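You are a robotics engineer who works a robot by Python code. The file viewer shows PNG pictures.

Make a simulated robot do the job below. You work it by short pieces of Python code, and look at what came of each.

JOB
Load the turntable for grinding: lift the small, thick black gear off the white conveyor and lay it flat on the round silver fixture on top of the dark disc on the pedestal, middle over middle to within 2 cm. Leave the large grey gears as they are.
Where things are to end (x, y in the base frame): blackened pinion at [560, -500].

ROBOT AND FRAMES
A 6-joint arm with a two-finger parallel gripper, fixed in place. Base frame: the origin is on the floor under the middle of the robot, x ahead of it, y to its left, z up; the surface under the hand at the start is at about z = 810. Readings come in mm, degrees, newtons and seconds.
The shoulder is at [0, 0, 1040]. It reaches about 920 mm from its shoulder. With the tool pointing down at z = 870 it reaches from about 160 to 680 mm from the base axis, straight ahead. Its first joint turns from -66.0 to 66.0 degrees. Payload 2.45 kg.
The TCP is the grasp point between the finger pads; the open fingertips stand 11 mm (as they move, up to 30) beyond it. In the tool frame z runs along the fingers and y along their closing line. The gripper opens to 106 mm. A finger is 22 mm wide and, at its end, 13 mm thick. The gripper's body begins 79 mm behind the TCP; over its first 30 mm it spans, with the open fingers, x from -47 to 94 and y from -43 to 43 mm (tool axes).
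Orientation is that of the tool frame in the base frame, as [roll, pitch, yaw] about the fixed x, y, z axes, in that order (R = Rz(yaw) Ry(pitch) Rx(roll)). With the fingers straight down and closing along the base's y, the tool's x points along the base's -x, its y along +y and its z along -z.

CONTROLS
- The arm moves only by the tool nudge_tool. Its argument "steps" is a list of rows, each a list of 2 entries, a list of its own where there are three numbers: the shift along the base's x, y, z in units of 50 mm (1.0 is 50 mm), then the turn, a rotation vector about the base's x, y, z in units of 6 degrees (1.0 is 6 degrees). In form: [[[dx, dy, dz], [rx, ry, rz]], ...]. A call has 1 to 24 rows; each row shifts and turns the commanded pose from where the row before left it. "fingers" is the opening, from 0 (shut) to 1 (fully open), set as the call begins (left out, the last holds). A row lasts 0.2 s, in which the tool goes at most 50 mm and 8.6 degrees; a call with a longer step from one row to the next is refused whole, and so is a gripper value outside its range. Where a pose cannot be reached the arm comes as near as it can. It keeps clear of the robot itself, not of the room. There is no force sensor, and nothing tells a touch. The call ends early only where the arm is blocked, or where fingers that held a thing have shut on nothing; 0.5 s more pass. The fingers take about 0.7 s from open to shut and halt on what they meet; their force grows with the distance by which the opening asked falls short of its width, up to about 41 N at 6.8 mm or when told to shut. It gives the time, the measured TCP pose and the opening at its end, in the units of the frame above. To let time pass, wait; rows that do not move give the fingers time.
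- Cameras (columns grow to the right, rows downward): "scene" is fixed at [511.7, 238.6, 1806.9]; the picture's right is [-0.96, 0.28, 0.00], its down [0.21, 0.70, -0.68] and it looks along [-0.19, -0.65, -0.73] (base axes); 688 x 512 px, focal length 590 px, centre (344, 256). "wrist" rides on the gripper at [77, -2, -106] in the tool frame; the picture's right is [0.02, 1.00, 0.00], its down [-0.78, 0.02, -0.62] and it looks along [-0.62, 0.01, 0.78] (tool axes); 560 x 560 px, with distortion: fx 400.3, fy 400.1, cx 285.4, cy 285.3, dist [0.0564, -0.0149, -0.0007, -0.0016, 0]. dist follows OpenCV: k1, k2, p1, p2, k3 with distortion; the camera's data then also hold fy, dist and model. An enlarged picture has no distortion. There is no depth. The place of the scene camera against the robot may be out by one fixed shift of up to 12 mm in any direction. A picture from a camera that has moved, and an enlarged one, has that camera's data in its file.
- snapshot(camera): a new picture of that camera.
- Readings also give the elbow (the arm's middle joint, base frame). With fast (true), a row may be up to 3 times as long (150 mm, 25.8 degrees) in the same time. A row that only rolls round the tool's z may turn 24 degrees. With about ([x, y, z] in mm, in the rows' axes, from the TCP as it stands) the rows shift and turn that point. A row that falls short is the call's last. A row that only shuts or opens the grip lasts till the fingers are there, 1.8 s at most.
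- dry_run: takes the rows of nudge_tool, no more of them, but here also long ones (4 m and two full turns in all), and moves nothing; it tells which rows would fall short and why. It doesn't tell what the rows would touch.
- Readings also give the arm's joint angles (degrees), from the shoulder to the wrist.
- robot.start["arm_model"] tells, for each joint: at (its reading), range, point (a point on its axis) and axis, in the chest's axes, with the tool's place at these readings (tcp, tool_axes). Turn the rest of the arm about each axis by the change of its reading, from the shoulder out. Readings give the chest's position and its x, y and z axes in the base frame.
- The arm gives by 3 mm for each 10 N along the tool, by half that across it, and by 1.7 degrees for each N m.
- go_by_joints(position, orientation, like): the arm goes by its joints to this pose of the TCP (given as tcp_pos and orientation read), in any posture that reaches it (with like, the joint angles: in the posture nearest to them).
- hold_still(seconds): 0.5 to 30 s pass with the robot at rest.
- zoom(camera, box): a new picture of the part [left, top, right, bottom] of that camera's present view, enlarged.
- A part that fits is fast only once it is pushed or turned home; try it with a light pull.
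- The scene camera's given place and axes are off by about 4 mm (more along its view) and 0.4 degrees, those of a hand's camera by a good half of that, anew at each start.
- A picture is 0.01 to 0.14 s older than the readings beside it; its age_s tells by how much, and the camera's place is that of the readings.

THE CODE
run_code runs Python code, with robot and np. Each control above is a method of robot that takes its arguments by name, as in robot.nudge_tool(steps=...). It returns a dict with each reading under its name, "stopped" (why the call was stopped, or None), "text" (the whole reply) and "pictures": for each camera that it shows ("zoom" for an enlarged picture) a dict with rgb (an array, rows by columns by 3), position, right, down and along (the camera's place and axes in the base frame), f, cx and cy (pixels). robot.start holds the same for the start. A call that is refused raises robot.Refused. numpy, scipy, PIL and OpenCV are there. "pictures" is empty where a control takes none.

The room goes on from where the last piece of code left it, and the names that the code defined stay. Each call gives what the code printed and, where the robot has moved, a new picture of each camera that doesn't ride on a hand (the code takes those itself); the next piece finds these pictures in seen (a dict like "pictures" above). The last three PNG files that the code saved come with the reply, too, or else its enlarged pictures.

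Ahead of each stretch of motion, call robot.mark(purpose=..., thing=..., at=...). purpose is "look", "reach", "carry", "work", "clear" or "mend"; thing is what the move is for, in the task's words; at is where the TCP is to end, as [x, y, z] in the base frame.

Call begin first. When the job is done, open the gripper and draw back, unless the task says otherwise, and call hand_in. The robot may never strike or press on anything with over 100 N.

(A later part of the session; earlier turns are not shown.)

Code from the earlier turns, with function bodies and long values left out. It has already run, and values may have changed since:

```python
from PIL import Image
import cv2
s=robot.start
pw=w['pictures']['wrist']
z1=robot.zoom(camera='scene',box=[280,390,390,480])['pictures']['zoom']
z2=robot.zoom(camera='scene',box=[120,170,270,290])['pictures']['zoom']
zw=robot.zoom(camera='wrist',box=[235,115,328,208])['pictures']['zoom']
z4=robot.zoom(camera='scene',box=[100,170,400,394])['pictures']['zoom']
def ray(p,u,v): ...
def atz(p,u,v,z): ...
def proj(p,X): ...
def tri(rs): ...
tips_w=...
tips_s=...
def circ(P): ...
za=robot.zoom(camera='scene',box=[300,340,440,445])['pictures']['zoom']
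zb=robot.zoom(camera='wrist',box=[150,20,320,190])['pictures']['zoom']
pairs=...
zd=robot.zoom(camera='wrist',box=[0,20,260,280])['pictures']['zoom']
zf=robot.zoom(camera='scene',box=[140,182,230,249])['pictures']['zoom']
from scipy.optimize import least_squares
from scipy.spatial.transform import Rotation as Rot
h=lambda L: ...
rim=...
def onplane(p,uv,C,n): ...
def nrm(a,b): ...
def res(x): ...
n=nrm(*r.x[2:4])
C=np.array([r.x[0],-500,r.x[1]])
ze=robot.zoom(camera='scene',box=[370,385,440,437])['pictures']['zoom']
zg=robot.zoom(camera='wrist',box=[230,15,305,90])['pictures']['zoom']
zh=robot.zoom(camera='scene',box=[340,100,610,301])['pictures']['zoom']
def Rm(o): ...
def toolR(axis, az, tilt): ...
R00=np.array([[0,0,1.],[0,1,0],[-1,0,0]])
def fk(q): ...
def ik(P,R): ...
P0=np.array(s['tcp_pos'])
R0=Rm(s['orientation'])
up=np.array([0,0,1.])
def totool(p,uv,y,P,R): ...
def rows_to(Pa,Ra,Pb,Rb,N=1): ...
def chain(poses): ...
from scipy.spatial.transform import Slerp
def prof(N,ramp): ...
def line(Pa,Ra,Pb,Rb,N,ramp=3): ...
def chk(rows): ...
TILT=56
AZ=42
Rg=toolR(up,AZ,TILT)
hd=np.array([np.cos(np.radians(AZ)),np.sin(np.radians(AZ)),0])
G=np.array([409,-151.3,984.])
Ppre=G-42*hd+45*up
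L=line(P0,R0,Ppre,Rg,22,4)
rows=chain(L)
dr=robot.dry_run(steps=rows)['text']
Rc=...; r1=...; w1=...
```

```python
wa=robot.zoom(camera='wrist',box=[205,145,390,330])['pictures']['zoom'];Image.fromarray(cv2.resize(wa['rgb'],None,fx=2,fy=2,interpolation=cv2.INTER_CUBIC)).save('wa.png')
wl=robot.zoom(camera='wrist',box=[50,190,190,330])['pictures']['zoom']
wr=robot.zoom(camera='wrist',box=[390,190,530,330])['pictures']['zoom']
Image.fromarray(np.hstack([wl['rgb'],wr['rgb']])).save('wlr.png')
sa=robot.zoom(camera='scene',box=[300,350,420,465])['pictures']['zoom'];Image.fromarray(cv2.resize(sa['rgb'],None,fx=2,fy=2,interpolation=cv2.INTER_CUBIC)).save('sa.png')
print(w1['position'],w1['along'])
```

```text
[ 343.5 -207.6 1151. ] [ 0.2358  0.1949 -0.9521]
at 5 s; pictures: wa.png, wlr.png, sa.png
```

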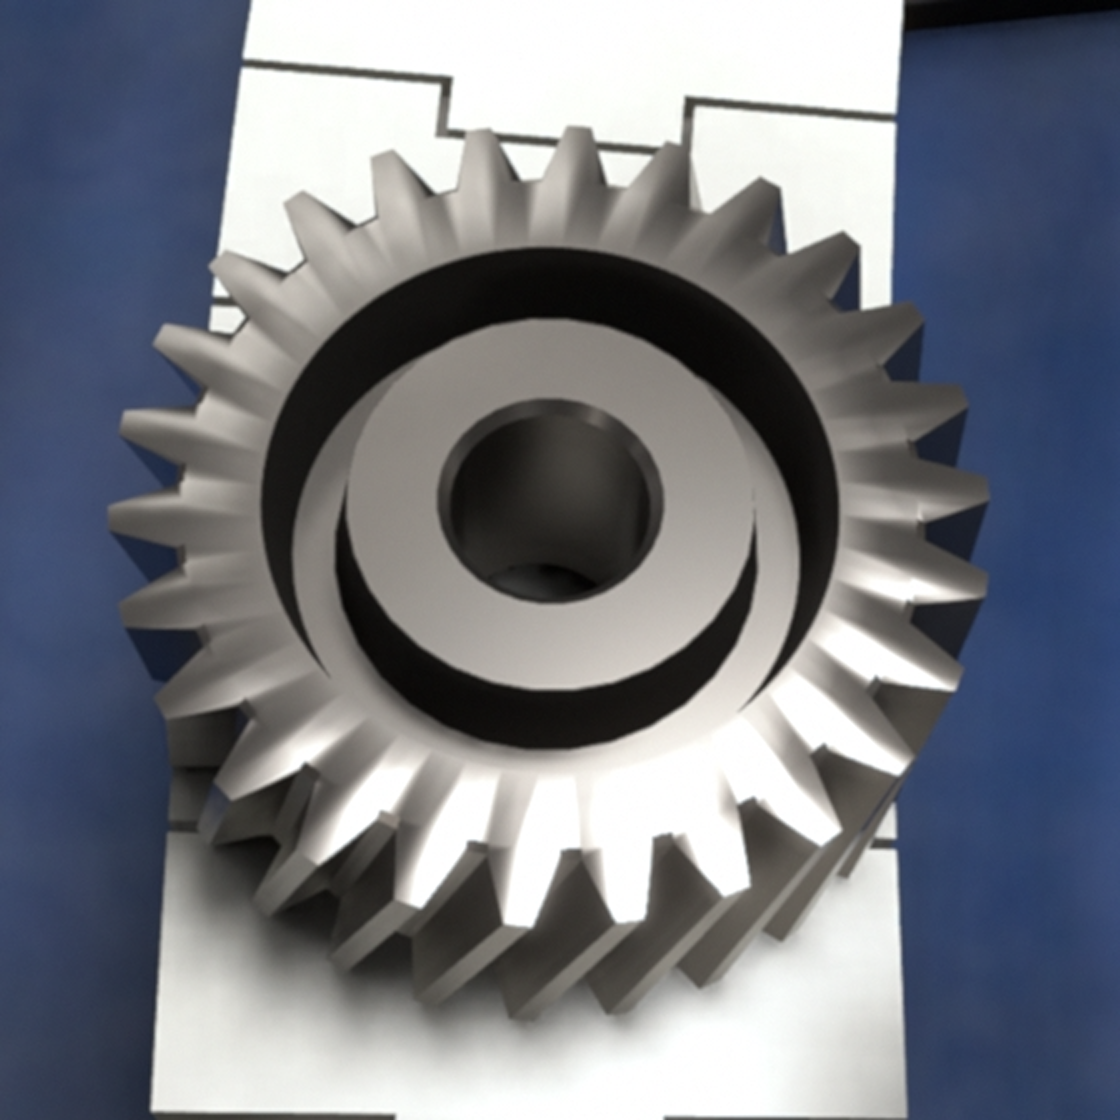

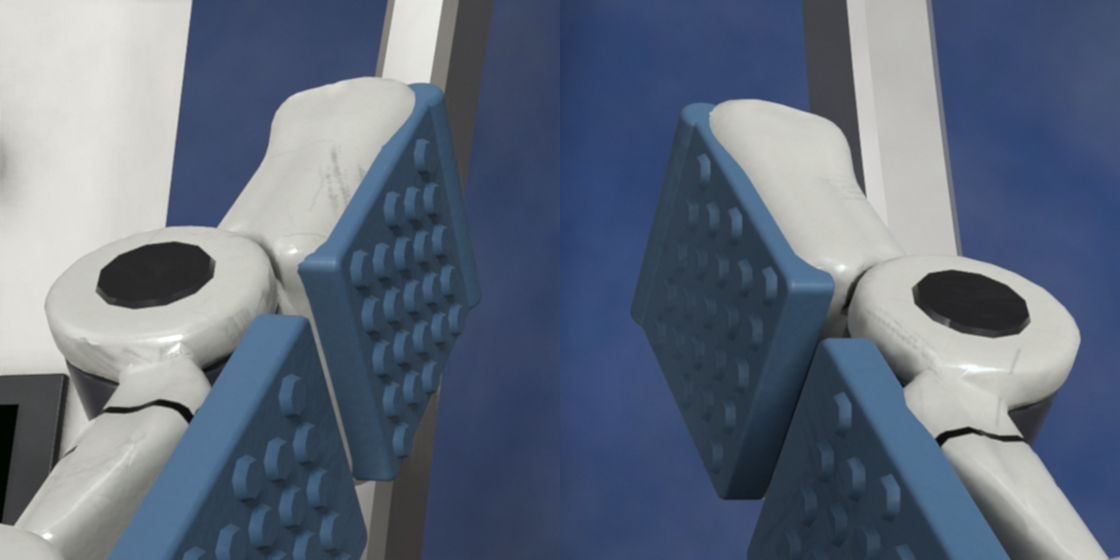

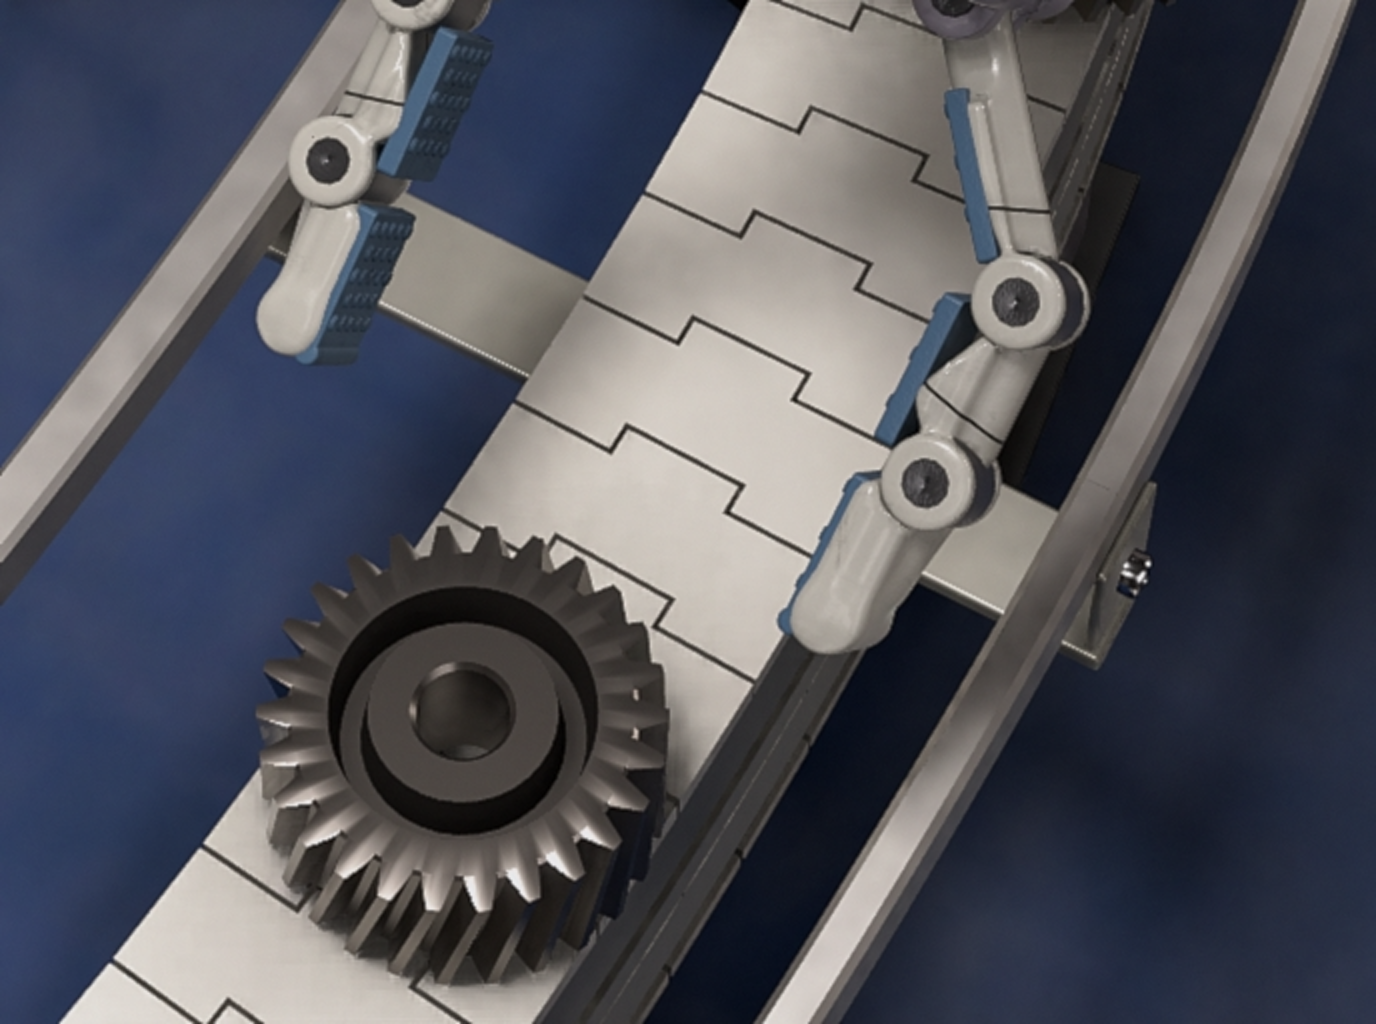

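```python
P1=np.array(r1['tcp_pos']);R1=Rm(r1['orientation'])
T=lambda X:(R1.T@(X-P1)).round(1)
tp=h([(578,126),(479,129),(382,153),(293,197),(217,259),(158,335),(121,423),(108,518),(121,615),(161,708),(225,792),(309,859),(410,905),(518,925),(630,921),(738,892),(833,838),(907,765),(959,678),(987,583),(989,487),(964,394),(917,311),(850,238),(769,182),(677,145)])
bt=h([(205,838),(262,910),(341,967),(428,1003),(522,1019),(616,1013),(703,986),(782,938),(848,877)])
for z in (982,985,988,991):print(z,circ(np.array([atz(wa,*t,z) for t in tp])),circ(np.array([atz(zw,*t,z) for t in tips_w])),circ(np.array([atz(z1,*t,z) for t in tips_s])))
for z in (954,957,960,963):print(z,circ(np.array([atz(wa,*t,z) for t in bt])))
print('hub',tri([ray(wa,*h([(551,500)])[0]),ray(sa,*h([(462,710)])[0])]),tri([ray(wa,*h([(551,500)])[0]),ray(zw,281.5,305.5)]))
for nm,a,p,b in [('L joint',(926,484),wl,(155,273)),('R joint',(327,160),wr,(410,301)),('L tip top',(781,627),wl,(438,88)),('L back top',(850,478),wl,(333,262)),('R tip top',(313,360),wr,(127,108)),('R back top',(377,210),wr,(232,285))]:
    X,e=tri([ray(sa,*h([a])[0]),ray(p,*b)]);print(nm,T(X),round(e[0],2))
for y in (42,44,46):
    print(y,[totool(wl,t,-y,P1,R1) for t in [(438,88),(479,300),(390,478),(333,262)]])
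    print(y,[totool(wr,t,y,P1,R1) for t in [(127,108),(72,317),(163,497),(232,285)]])
for a,b in [((513,402),(356,330)),((584,296),(358,381)),((893,445),(229,382)),((812,555),(230,330))]:
    print('belt',tri([ray(sa,*h([a])[0]),ray(w1,*b)]))
```

```text
982 (array([ 409. , -157.9]), np.float64(33.65), np.float64(0.06)) (array([ 410.8, -151. ]), np.float64(34.51), np.float64(0.14)) (array([ 409.4, -155.7]), np.float64(34.68), np.float64(0.13))
985 (array([ 407.8, -158.8]), np.float64(33.05), np.float64(0.06)) (array([ 409.5, -151. ]), np.float64(34.29), np.float64(0.14)) (array([ 409.7, -154.3]), np.float64(34.56), np.float64(0.13))
988 (array([ 406.7, -159.6]), np.float64(32.46), np.float64(0.06)) (array([ 408.3, -151. ]), np.float64(34.07), np.float64(0.14)) (array([ 410.1, -152.9]), np.float64(34.43), np.float64(0.12))
991 (array([ 405.5, -160.5]), np.float64(31.86), np.float64(0.05)) (array([ 407.1, -151. ]), np.float64(33.86), np.float64(0.14)) (array([ 410.5, -151.4]), np.float64(34.31), np.float64(0.12))
954 (array([ 409. , -157.9]), np.float64(33.59), np.float64(0.06))
957 (array([ 408. , -158.7]), np.float64(33.08), np.float64(0.06))
960 (array([ 407. , -159.4]), np.float64(32.57), np.float64(0.06))
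963 (array([ 406. , -160.2]), np.float64(32.06), np.float64(0.06))
hub (array([ 409.51315114, -157.21542386,  980.82996922]), [np.float64(0.22676783421666133), np.float64(0.22676783421659974)]) (array([ 419.01653873, -150.82942043,  959.29643722]), [np.float64(0.8621464134121994), np.float64(0.8621464134121665)])
L joint [ 12.4 -54.7 -13.4] 1.33
R joint [ 13.9  57.3 -14.5] 0.88
L tip top [ 10.5 -42.9  17.4] 1.15
L back top [ 11.  -43.4  -8.9] 0.57
R tip top [12.1 45.6 15.6] 0.3
R back top [ 12.7  46.2 -11.1] 0.67
42 [array([ 10.6, -42. ,  18.4]), array([-11.6, -42. ,  18.6]), array([ -7.9, -42. , -10.4]), array([ 12.6, -42. , -10.8])]
42 [array([16.6, 42. ,  7.1]), array([-3.7, 42. ,  7.3]), array([ -1.2,  42. , -18.1]), array([ 17.4,  42. , -18. ])]
44 [array([  7.3, -44. ,  24.4]), array([-16. , -44. ,  24.7]), array([-12.1, -44. ,  -5.8]), array([  9.4, -44. ,  -6.2])]
44 [array([13.8, 44. , 12.3]), array([-7.4, 44. , 12.5]), array([ -4.8,  44. , -14.2]), array([ 14.7,  44. , -14. ])]
46 [array([  4. , -46. ,  30.5]), array([-20.4, -46. ,  30.8]), array([-16.3, -46. ,  -1.1]), array([  6.3, -46. ,  -1.6])]
46 [array([11.1, 46. , 17.4]), array([-11.1,  46. ,  17.6]), array([ -8.4,  46. , -10.2]), array([ 12. ,  46. , -10.1])]
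belt (array([ 387.58623594, -207.48915769,  988.77507523]), [np.float64(2.0566557453148926), np.float64(2.0566557453149166)])
belt (array([ 370.98270971, -220.36053213,  995.40751781]), [np.float64(2.1985292885412258), np.float64(2.1985292885412986)])
belt (array([ 332.02922979, -182.58696658,  986.22905228]), [np.float64(7.512579286015494), np.float64(7.512579286015501)])
belt (array([ 349.41055687, -167.80500911,  983.79541914]), [np.float64(5.360068636551488), np.float64(5.3600686365515315)])
at 5 s; pictures: none, as the robot has not moved
```

```python
for a,b in pairs:
    X,e=tri([ray(za,*a),ray(zb,*b)]);print(X.round(1),proj(w1,X).round(),(proj(sa,X)*2).round())
wb=robot.zoom(camera='wrist',box=[205,305,385,485])['pictures']['zoom'];Image.fromarray(wb['rgb']).save('wb.png')
wc=robot.zoom(camera='wrist',box=[0,0,280,280])['pictures']['zoom']
Image.fromarray(np.hstack([wb['rgb'],wc['rgb']])).save('wb.png')
Image.fromarray(cv2.resize(pw['rgb'],None,fx=2,fy=2,interpolation=cv2.INTER_CUBIC)).save('w0b.png')
sb=robot.zoom(camera='scene',box=[440,370,630,511])['pictures']['zoom'];Image.fromarray(sb['rgb']).save('sb.png')
```

```text
[ 398.4 -203.4  959.8] [[348. 321.]] [[451. 514.]]
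[ 356.  -156.8  960.4] [[219. 320.]] [[760. 683.]]
[ 380.  -219.9  959.7] [[350. 373.]] [[524. 408.]]
[ 337.1 -173.9  961.3] [[215. 373.]] [[832. 566.]]
[ 362.  -235.8  960.4] [[352. 428.]] [[594. 306.]]
[ 318.5 -192.1  960.8] [[214. 434.]] [[898. 451.]]
[ 345.5 -253.7  961.4] [[361. 489.]] [[651. 200.]]
[ 300.3 -210.5  961. ] [[213. 500.]] [[959. 338.]]
[ 328.9 -271.2  961.8] [[369. 557.]] [[708.  99.]]
[ 283.  -229.1  962.3] [[213. 575.]] [[1014.  224.]]
[ 285.3 -157.6  960.2] [[103. 438.]] [[1140.  574.]]
at 5 s; pictures: wb.png, w0b.png, sb.png
```

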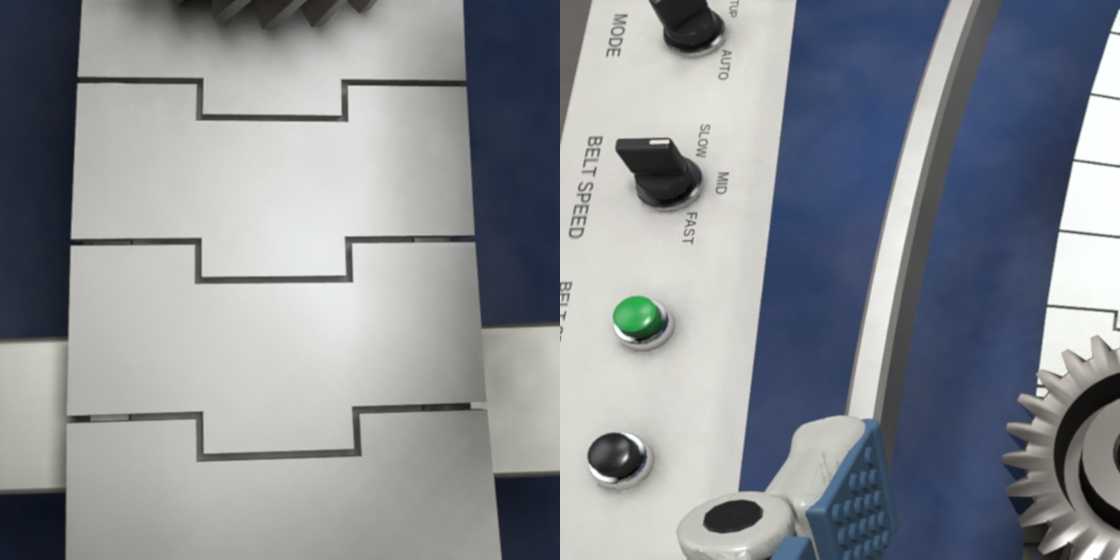

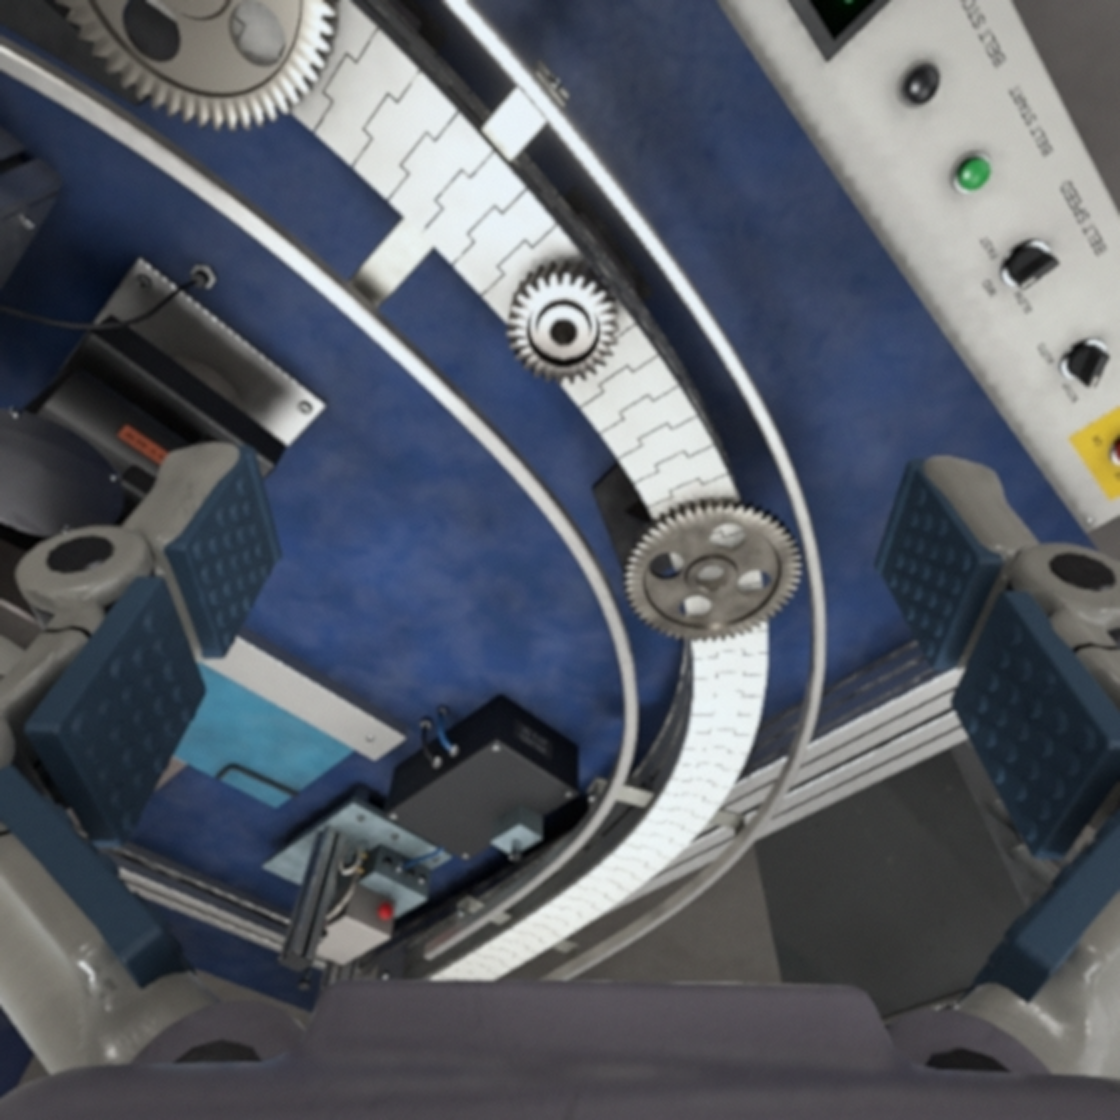

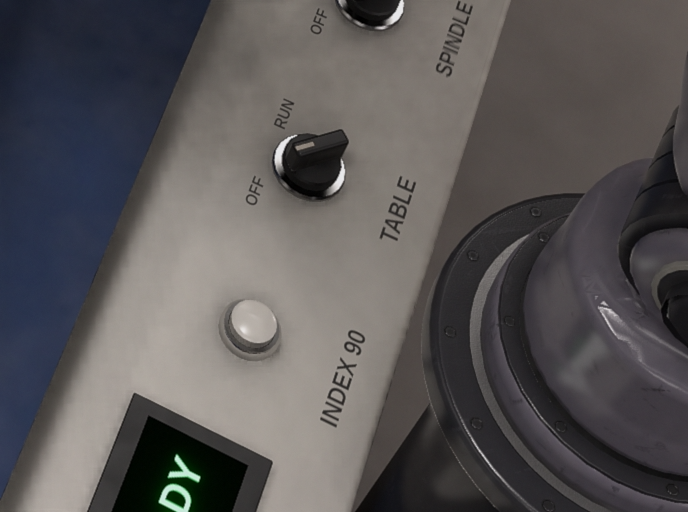

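```python
H=lambda u,v:((u-0.5)/2,(v-0.5)/2)
poses={0:(P0,R0),1:(P1,R1)}
# obs: name -> list of (picture, pose id or 's', uv, sigma px)
obs={
'hub':[(wa,1,H(551,500),1.5),(sa,'s',H(462,710),1),(zw,0,(281.5,305.5),1)],
'Fi':[(wb,1,(466,83),1.2),(sa,'s',H(443,510),1),(zb,0,(298,413),1)],
'Fo':[(wb,1,(77,80),1.2),(sa,'s',H(755,682),1),(zb,0,(422,299),1)],
'Ei':[(wb,1,(475,239),1.2),(sa,'s',H(513,402),1),(zb,0,(251,362),1)],
'Eo':[(wb,1,(71,242),1.2),(za,'s',(371,357),1),(zb,0,(373,242),1)],
'Di':[(wb,1,(486,406),1.2),(sa,'s',H(584,296),1),(zb,0,(202,311),2)],
'Do':[(wb,1,(67,418),1.2),(za,'s',(407,294),1),(zb,0,(319,181),1)],
'green':[(wc,1,(78,315),1.5),(pw,0,H(974,172),0.7)],
'black':[(wc,1,(53,458),1.5),(pw,0,H(923,81),0.7)],
'disp':[(w1,1,(65,285),1),(pw,0,H(829,62),0.7)],
'b1':[(z4,'s',(307,482),1),(zd,0,(323,394),1)],
'b2':[(z4,'s',(403,355),1),(zd,0,(153,260),1)],
'br1':[(ze,'s',(359,293),3),(zg,0,(389,282),3)],
'br2':[(ze,'s',(91,255),3),(zg,0,(190,480),3)],
'm1':[(z2,'s',(552,492),1.5),(zd,0,(120,468),1)],
}
del obs['m1']
# finger points, symmetric about y=0 (pose 1)
fing={'joint':[(-1,sa,'s',H(926,484),1),(-1,wl,1,(155,273),2),(1,sa,'s',H(327,160),1),(1,wr,1,(410,301),2)],
'tiptop':[(-1,sa,'s',H(781,627),3),(-1,wl,1,(438,88),3),(1,sa,'s',H(313,360),3),(1,wr,1,(127,108),3)],
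'backtop':[(-1,sa,'s',H(850,478),3),(-1,wl,1,(333,262),3),(1,sa,'s',H(377,210),3),(1,wr,1,(232,285),3)]}
fmirror={'tiptop':[(-1,wl,1,(479,300),4),(1,wr,1,(72,317),4)],'backtop':[(-1,wl,1,(390,478),8),(1,wr,1,(163,497),8)]}
rv=lambda d:Rot.from_rotvec(np.radians(d)).as_matrix()
def tpose(k,x):
    i=12+6*list(poses).index(k);P,R=poses[k];return P+x[i:i+3],rv(x[i+3:i+6])@R
def cam(p,k,x):
    q=dict(p)
    if k=='s':
        q['position']=p['position']+x[0:3];M=rv(x[3:6])
    else:
        P,R=poses[k];Pn,Rn=tpose(k,x)
        q['position']=Pn+Rn@(R.T@(p['position']-P)+x[6:9]);M=Rn@rv(x[9:12])@R.T
    for a in('right','down','along'):q[a]=M@p[a]
    return q
def ba(extra=None):
    names=list(obs);nc=12+6*len(poses)
    X0=[tri([ray(p,*uv) for p,k,uv,sg in obs[m]])[0] for m in names]
    x0=np.r_[np.zeros(nc),np.ravel(X0),13,56,-14,11,44,17,11,44,-10]
    sig=np.r_[[7]*3,[.35]*3,[2]*3,[.25]*3,([.5]*3+[.15]*3)*len(poses)]
    def f(x):
        r=[x[:nc]/sig];D={}
        for i,m in enumerate(names):
            X=x[nc+3*i:nc+3*i+3];D[m]=X
            for p,k,uv,sg in obs[m]: r.append((proj(cam(p,k,x),X)[0]-uv)/sg)
        Pn,Rn=tpose(1,x)
        for i,m in enumerate(fing):
            F=x[len(x)-9+3*i:][:3]
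            for sy,p,k,uv,sg in fing[m]: r.append((proj(cam(p,k,x),Pn+Rn@(F*[1,sy,1]))[0]-uv)/sg)
            for sy,p,k,uv,sg in fmirror.get(m,[]): r.append((proj(cam(p,k,x),Pn+Rn@(F*[-1,sy,1]))[0]-uv)/sg)
        zs=np.array([D[m][2] for m in('Fi','Fo','Ei','Eo','Di','Do')]);r.append((zs-zs.mean())/0.2)
        if extra: r.append(extra(D,x))
        return np.concatenate(r)
    q=least_squares(f,x0);x=q.x;sd=np.sqrt(np.diag(np.linalg.inv(q.jac.T@q.jac)))
    print('cost',2*q.cost,'dof',len(q.fun)-len(x));print(x[:nc].reshape(-1,6).round(2))
    for i,m in enumerate(names):print(m,x[nc+3*i:nc+3*i+3].round(1),sd[nc+3*i:nc+3*i+3].round(1))
    print(x[-9:].round(1));return x,{m:x[nc+3*i:nc+3*i+3] for i,m in enumerate(names)}
xb,D=ba()
zt=D['hub'][2]
for z in (zt-1,zt,zt+1):print(z,circ(np.array([atz(cam(wa,1,xb),*t,z) for t in tp])),circ(np.array([atz(cam(zw,0,xb),*t,z) for t in tips_w])),circ(np.array([atz(cam(z1,'s',xb),*t,z) for t in tips_s])))
for z in (zt-29,zt-28,zt-27):print(z,circ(np.array([atz(cam(wa,1,xb),*t,z) for t in bt])))
```

```text
cost 24.134065132038334 dof 57
[[ 1.06 -0.34 -7.4   0.03  0.1   0.06]
 [ 0.87 -1.49 -0.25  0.23  0.11  0.06]
 [-0.08  0.03  0.05  0.01  0.   -0.01]
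 [ 0.07 -0.03 -0.01 -0.02 -0.04 -0.  ]]
hub [ 410.  -154.4  979. ] [0.8 0.7 1.2]
Fi [ 399.2 -206.7  949. ] [0.9 0.8 1.3]
Fo [ 355.9 -159.5  949. ] [0.9 0.8 1.3]
Ei [ 380.8 -223.8  948.9] [0.9 0.8 1.3]
Eo [ 337.  -177.3  949. ] [0.9 0.8 1.3]
Di [ 362.7 -241.   949. ] [0.9 0.8 1.3]
Do [ 318.2 -195.4  949. ] [0.9 0.8 1.3]
green [361.3 157.4 777.4] [1.6 2.9 4.4]
black [302.6 101.  775.2] [1.4 2.4 4. ]
disp [291.3  31.  771.2] [1.3 2.  4.3]
b1 [ 546.  -376.9  824.4] [1.6 2.1 3.2]
b2 [ 443.2 -481.   823.1] [1.5 2.7 3.9]
br1 [ 293.7 -155.9  960.1] [0.9 0.8 1.7]
br2 [ 326.3 -187.2  933. ] [1.  0.9 1.8]
[ 12.5  56.7 -11.   11.1  44.5  19.3  10.7  45.8  -6.6]
977.968219477369 (array([ 410. , -154.3]), np.float64(34.67), np.float64(0.06)) (array([ 410.5, -154.5]), np.float64(34.78), np.float64(0.15)) (array([ 409.8, -154.2]), np.float64(34.54), np.float64(0.13))
978.968219477369 (array([ 409.6, -154.6]), np.float64(34.47), np.float64(0.05)) (array([ 410.1, -154.5]), np.float64(34.71), np.float64(0.15)) (array([ 409.9, -153.7]), np.float64(34.5), np.float64(0.13))
979.968219477369 (array([ 409.2, -154.9]), np.float64(34.27), np.float64(0.05)) (array([ 409.7, -154.5]), np.float64(34.64), np.float64(0.15)) (array([ 410.1, -153.2]), np.float64(34.46), np.float64(0.13))
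949.968219477369 (array([ 409.7, -154.5]), np.float64(34.43), np.float64(0.06))
950.968219477369 (array([ 409.4, -154.8]), np.float64(34.26), np.float64(0.06))
951.968219477369 (array([ 409.1, -155.1]), np.float64(34.09), np.float64(0.06))
at 5 s; pictures: none, as the robot has not moved
```

```python
GC=np.array([409.8,-154.4,976.5]);G=GC-10*hd
rows=chain(line(P1,Rc,G,Rc,6,2.5));print(chk(rows))
robot.mark(purpose='reach',thing='small, thick black gear',at=G.tolist())
r2=robot.nudge_tool(steps=rows);print(r2['text'],G)
w2=robot.snapshot(camera='wrist')['pictures']['wrist'];Image.fromarray(w2['rgb']).save('w2.png')
w2z=robot.zoom(camera='wrist',box=[170,135,420,385])['pictures']['zoom']
s2=robot.zoom(camera='scene',box=[280,370,420,475])['pictures']['zoom'];Image.fromarray(s2['rgb']).save('s2.png')
```

```text
(np.float64(15.637346564870963), np.float64(0.0))
t: 6.5
tcp_pos: [406.0, -160.8, 976.2]
orientation: [-179.9, -56.2, 42.0]
finger_gap: 87.9
joint angles: [47.2, 21.5, 0.0, 142.3, 56.2, 89.5, 90.4]
elbow: [78.2, -83.5, 1329.1]
joints allow a turn about the tool's z of: [80.0, -260.0]
chest position: [0.3, 0.3, 1041.1]
chest axes: [[1.0, 0.0, 0.0], [0.0, 1.0, 0.0], [0.0, 0.0, 1.0]] [ 402.36855175 -161.09130606  976.5       ]
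at 6 s; pictures: scene, w2.png, s2.png
```

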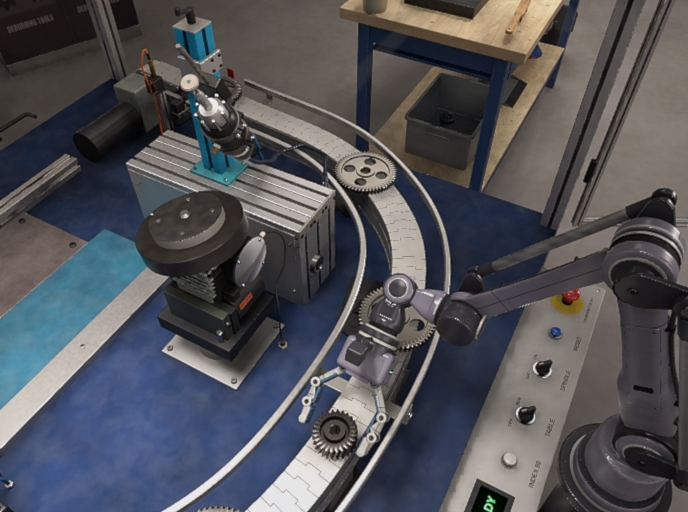

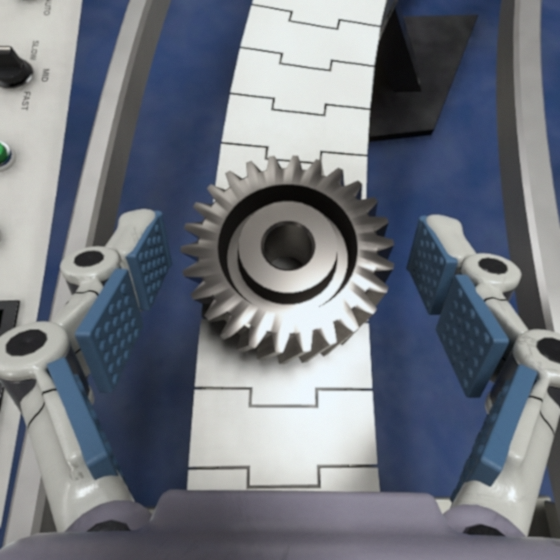

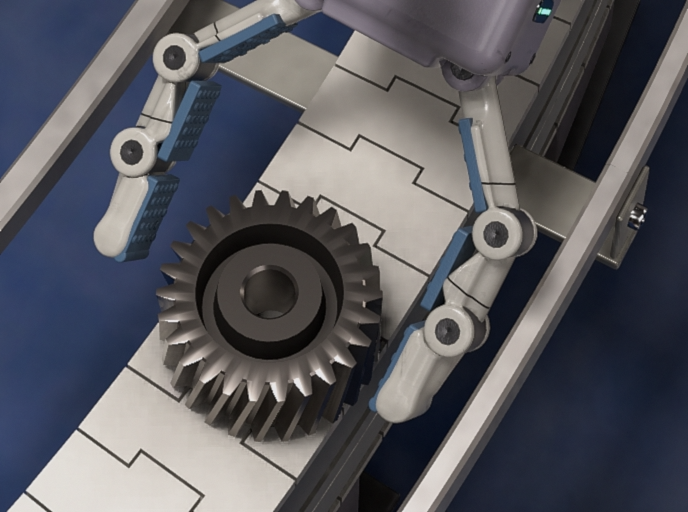

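```python
for r in (s,r1,r2): print(r['tcp_pos'],fk(r['joint angles'])[0].round(1))
P2=np.array(r2['tcp_pos']);R2=Rm(r2['orientation']);poses[2]=(P2,R2)
print([ (R.T@(w['position']-P)).round(1) for w,(P,R) in zip((pw,w1,w2),poses.values())])
xb2=np.r_[xb[:24],np.zeros(6)]
print('hub via wrist',atz(cam(w2,2,xb2),288,246,978.5),' scene',atz(cam(s2,'s',xb2),269,291,978.5))
for sy,uv in((-1,(449,330)),(1,(131,152))):
    X=P2+R2@np.array([12.5,sy*56.7,-11]);print(X.round(1),atz(cam(s2,'s',xb2),*uv,X[2]).round(1))
```

```text
[295.9, -149.7, 1353.4] [ 296.3 -149.7 1353.5]
[376.9, -179.3, 1029.2] [ 377.1 -179.2 1029.8]
[406.0, -160.8, 976.2] [ 404.4 -160.3  976.7]
[array([  77.4,   -1.4, -105. ]), array([  76.9,   -1.6, -104.1]), array([  76.7,   -2.3, -106.2])]
hub via wrist [ 410.26709094 -154.54110306  978.5       ]  scene [ 409.88370391 -154.68181056  978.5       ]
[ 366.4 -120.2  992.8] [ 363.7 -120.8  992.8]
[ 442.4 -204.4  992.7] [ 440.3 -204.6  992.7]
at 6 s; pictures: none, as the robot has not moved
```

```python
r3=robot.nudge_tool(steps=[[[0,0,0],[0,0,0]]],fingers=0);print(r3['text'])
w3=robot.snapshot(camera='wrist')['pictures']['wrist'];Image.fromarray(w3['rgb']).save('w3.png')
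w3z=robot.zoom(camera='wrist',box=[170,135,420,385])['pictures']['zoom']
s3=robot.zoom(camera='scene',box=[280,370,420,475])['pictures']['zoom'];Image.fromarray(s3['rgb']).save('s3.png')
```

```text
t: 7.5
tcp_pos: [405.8, -160.8, 976.5]
orientation: [-179.9, -56.2, 42.0]
finger_gap: 69.6
joint angles: [47.2, 21.4, 0.0, 142.2, 56.2, 89.5, 90.4]
elbow: [77.2, -84.8, 1333.8]
joints allow a turn about the tool's z of: [80.0, -260.0]
chest position: [0.3, 0.3, 1041.1]
chest axes: [[1.0, 0.0, 0.0], [0.0, 1.0, 0.0], [0.0, 0.0, 1.0]]
at 8 s; pictures: scene, w3.png, s3.png
```

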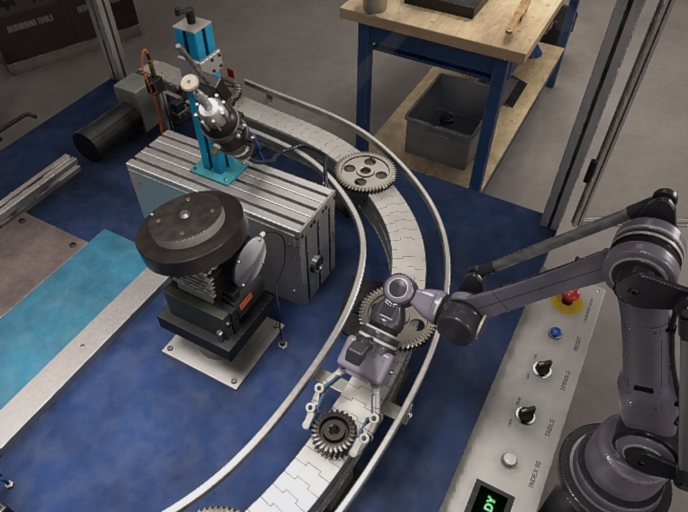

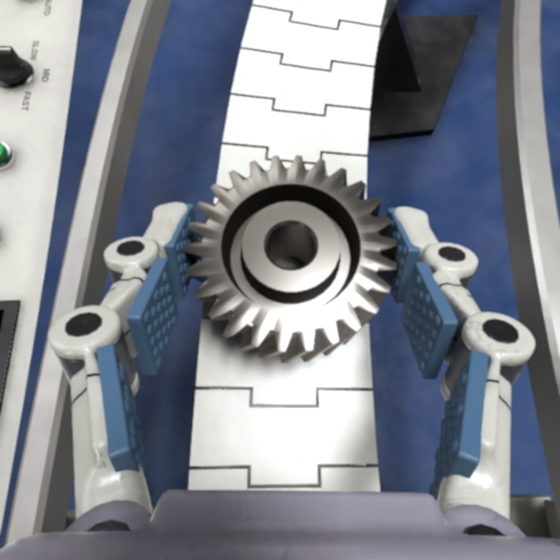

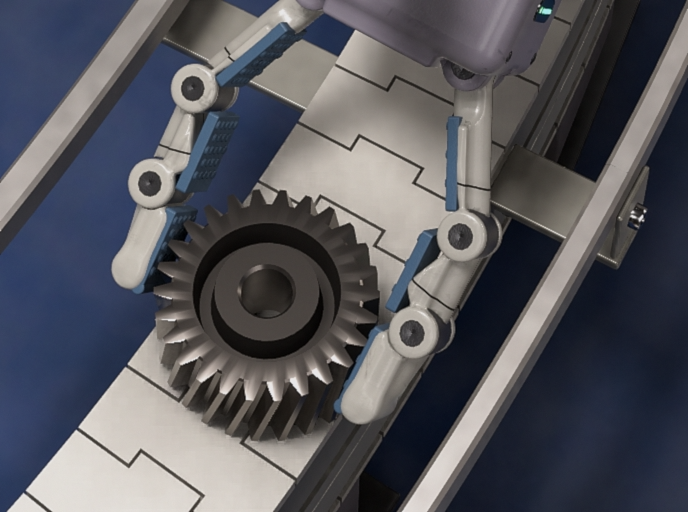

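```python
zfc=cam(zf,'s',xb)
def res(x):
    C=np.array([x[0],-500,x[1]]);n=nrm(x[2],x[3])
    return [np.linalg.norm(onplane(zfc,t,C,n)-C)-x[4] for t in rim]
r=least_squares(res,[560,1150,0.1,-0.1,60]);n=nrm(*r.x[2:4]);C=np.array([r.x[0],-500,r.x[1]]);print(C,n,r.x[4])
P3=np.array([404.2,-160.7,976.5])
gb_tool=Rg.T@(np.array([410.5,-155.2,949.3])-P3);print('gear bottom in tool',gb_tool)
Rp=toolR(n,-32,TILT);hp=Rp[:,2]-n*(Rp[:,2]@n);hp/=np.linalg.norm(hp)
Pfin=C-Rp@gb_tool;Pway=Pfin-100*hp+30*n;print(Pfin,Pway,ik(Pfin,Rp),ik(Pfin+20*n,Rp),ik(Pway,Rp))
def bez(cp,N,ramp):
    cp=np.array(cp,float);t=np.linspace(0,1,400)[:,None];from math import comb
    m=len(cp)-1;B=sum(comb(m,i)*t**i*(1-t)**(m-i)*cp[i] for i in range(m+1))
    sl=np.r_[0,np.cumsum(np.linalg.norm(np.diff(B,axis=0),axis=1))];u=prof(N,ramp)
    return np.array([np.interp(u*sl[-1],sl,B[:,i]) for i in range(3)]).T,u
pts,u=bez([P3,P3+[0,0,190],[415,-290,1245],Pway],22,4)
sl=Slerp([0,1],Rot.from_matrix([Rg,Rp]))
ss=lambda a:(lambda t:t*t*(3-2*t))(np.clip(a,0,1))
L=[(p,sl(ss((t-0.08)/0.92)).as_matrix()) for p,t in zip(pts,u)]
rows=chain(L);print(chk(rows))
for P,R in L[::2]:
    g=P+R@gb_tool;print(P.round(),ik(P,R),'dist to axis',round(np.linalg.norm((g-C)[:2])),'above plane',round((g-C)@n))
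print(robot.dry_run(steps=rows)['text'])
```

```text
[ 561.29522744 -500.         1143.56984549] [ 0.14208515 -0.11941591  0.98262488] 60.72355789714973
gear bottom in tool [-17.87383373   0.12822628  22.14248464]
[ 558.23572402 -498.81811913 1171.83683324] [ 478.88048751 -450.72308367 1219.68674444] [ 44.8  42.3   0.   78.1  14.1  46.4 162.1] [ 44.8  45.4   0.   71.6  14.1  46.3 162.2] [ 47.3  22.3   0.   80.1  16.4  47.  158.8]
(np.float64(24.577724031160365), np.float64(6.590516416357309))
[ 404. -161.  976.] [ 47.2  21.4   0.  142.2  56.   89.3  90.5] dist to axis 376 above plane -253
[ 404. -161.  991.] [ 47.2  18.9   0.  139.   56.   89.4  90.4] dist to axis 376 above plane -239
[ 405. -165. 1030.] [ 47.5  13.4   0.  130.4  56.   89.3  90.5] dist to axis 373 above plane -200
[ 406. -176. 1078.] [ 48.2   6.8   0.  119.8  55.3  86.3  93.2] dist to axis 361 above plane -152
[ 409. -196. 1123.] [ 48.9   1.2   0.  109.7  53.7  80.2  98.8] dist to axis 341 above plane -105
[ 414. -226. 1161.] [ 49.2  -2.2   0.  100.7  50.4  71.9 107. ] dist to axis 311 above plane -63
[ 421. -264. 1191.] [ 48.6  -2.5   0.   93.4  44.7  62.9 118. ] dist to axis 273 above plane -28
[ 432. -307. 1211.] [ 47.4   0.2   0.   88.4  36.3  54.9 131.4] dist to axis 230 above plane -2
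[ 445. -354. 1222.] [ 46.3   5.5   0.   85.   26.6  49.6 145.4] dist to axis 184 above plane 16
[ 460. -400. 1224.] [ 46.   12.7   0.   82.6  18.7  47.3 155.9] dist to axis 139 above plane 26
[ 474. -437. 1222.] [ 46.8  19.5   0.   80.8  16.2  46.9 159.2] dist to axis 105 above plane 29
[ 479. -451. 1220.] [ 47.3  22.3   0.   80.1  16.4  47.  158.8] dist to axis 93 above plane 30
every row is in reach
at 8 s; pictures: scene
```

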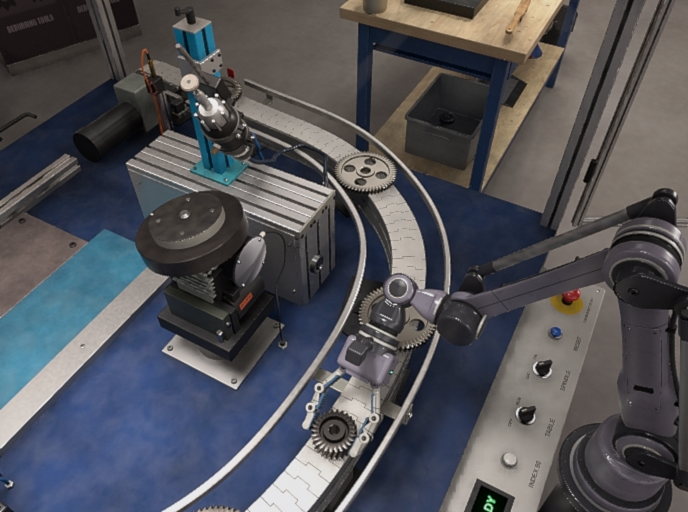

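```python
robot.mark(purpose='carry',thing='small, thick black gear',at=Pfin.round(1).tolist())
r4=robot.nudge_tool(steps=rows);print(r4['text'],r4['stopped'],Pway)
w4=robot.snapshot(camera='wrist')['pictures']['wrist']
w4z=robot.zoom(camera='wrist',box=[170,135,420,385])['pictures']['zoom']
Image.fromarray(w4['rgb']).save('w4.png')
Image.fromarray(np.hstack([w3z['rgb'],w4z['rgb']])).save('w34.png')
s4=robot.zoom(camera='scene',box=[130,130,330,279])['pictures']['zoom'];Image.fromarray(s4['rgb']).save('s4.png')
```

```text
t: 12.2
tcp_pos: [478.3, -451.3, 1219.3]
orientation: [-177.8, -45.3, -33.3]
finger_gap: 69.6
joint angles: [47.4, 22.2, 0.0, 80.1, 16.7, 47.2, 158.4]
elbow: [80.9, -86.8, 1327.2]
joints allow a turn about the tool's z of: [10.0, -330.0]
chest position: [0.4, 0.2, 1041.1]
chest axes: [[1.0, 0.0, -0.0001], [0.0, 1.0, 0.0001], [0.0001, -0.0001, 1.0]] None [ 478.88048751 -450.72308367 1219.68674444]
at 12 s; pictures: scene, w4.png, w34.png, s4.png
```

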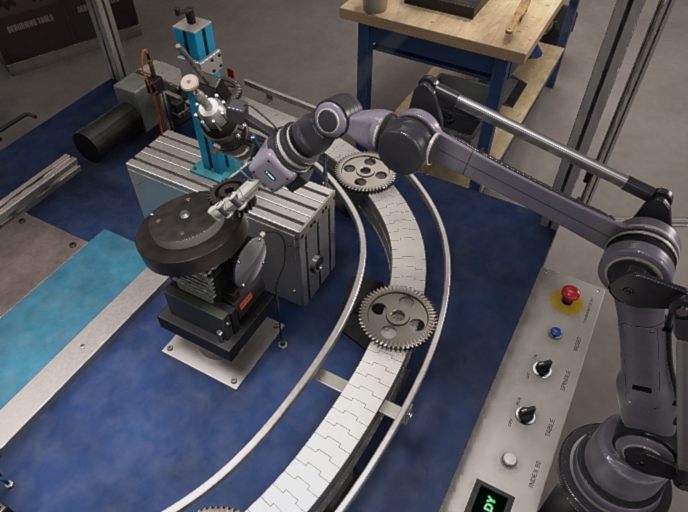

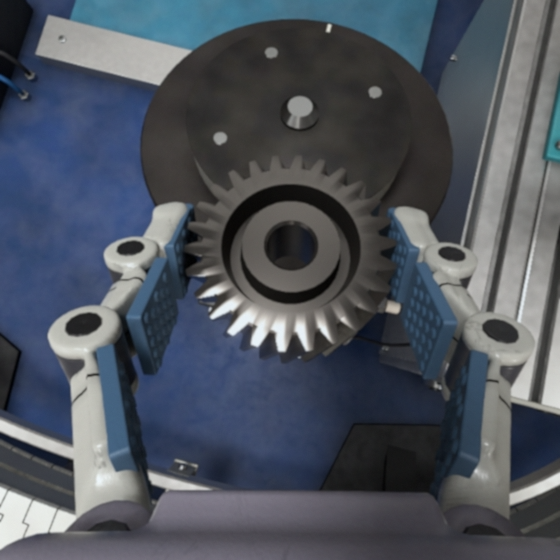

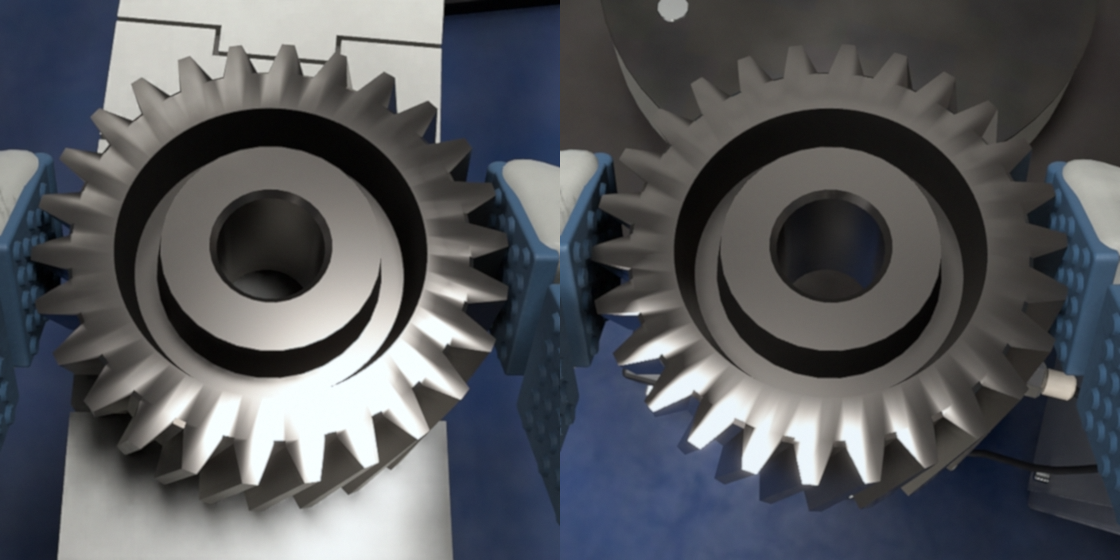

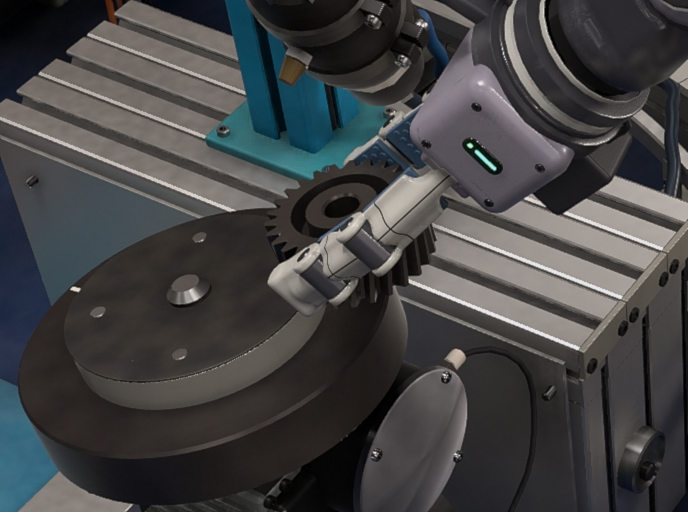

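```python
wf=robot.zoom(camera='wrist',box=[205,5,395,195])['pictures']['zoom']
Image.fromarray(cv2.resize(wf['rgb'],None,fx=2,fy=2,interpolation=cv2.INTER_CUBIC)).save('wf.png')
sg_=robot.zoom(camera='scene',box=[170,160,270,234])['pictures']['zoom']
bright=lambda a:(np.clip((a/255.)**0.7*1.25,0,1)*255).astype(np.uint8)
Image.fromarray(cv2.resize(bright(sg_['rgb']),None,fx=2,fy=2,interpolation=cv2.INTER_CUBIC)).save('sg.png')
P4=np.array(r4['tcp_pos']);R4=Rm(r4['orientation']);print(fk(r4['joint angles'])[0],R4.T@(wf['position']-P4))
print(np.degrees(Rot.from_matrix(R4@Rp.T).as_rotvec()),np.degrees(Rot.from_matrix(fk(r4['joint angles'])[1]@Rp.T).as_rotvec()))
c3=cam(w3z,2,xb2)
print(circ(np.array([atz(c3,*t,978.5) for t in [(210,245),(332,245),(271,189),(271,302)]])),circ(np.array([atz(c3,*t,977.5) for t in [(217,247),(325,247),(271,198)]])))
for z in (950,954,956,958,960): print(z,np.linalg.norm(atz(c3,268,269.5,z)[:2]-atz(c3,271,245,978.5)[:2]))
```

```text
[ 478.53207754 -450.00134896 1219.55825227] [  76.09329848   -3.5865055  -105.44684398]
[0.07501398 0.05825268 0.26651954] [0.10121612 0.03423309 0.27881481]
(array([ 411.3, -154.8]), np.float64(8.97), np.float64(0.02)) (array([ 411.3, -154.8]), np.float64(7.98), np.float64(0.0))
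950 7.674293958259784
954 6.052891099513663
956 5.242370342205669
958 4.432058145717097
960 3.622094486496845
at 12 s; pictures: wf.png, sg.png
```

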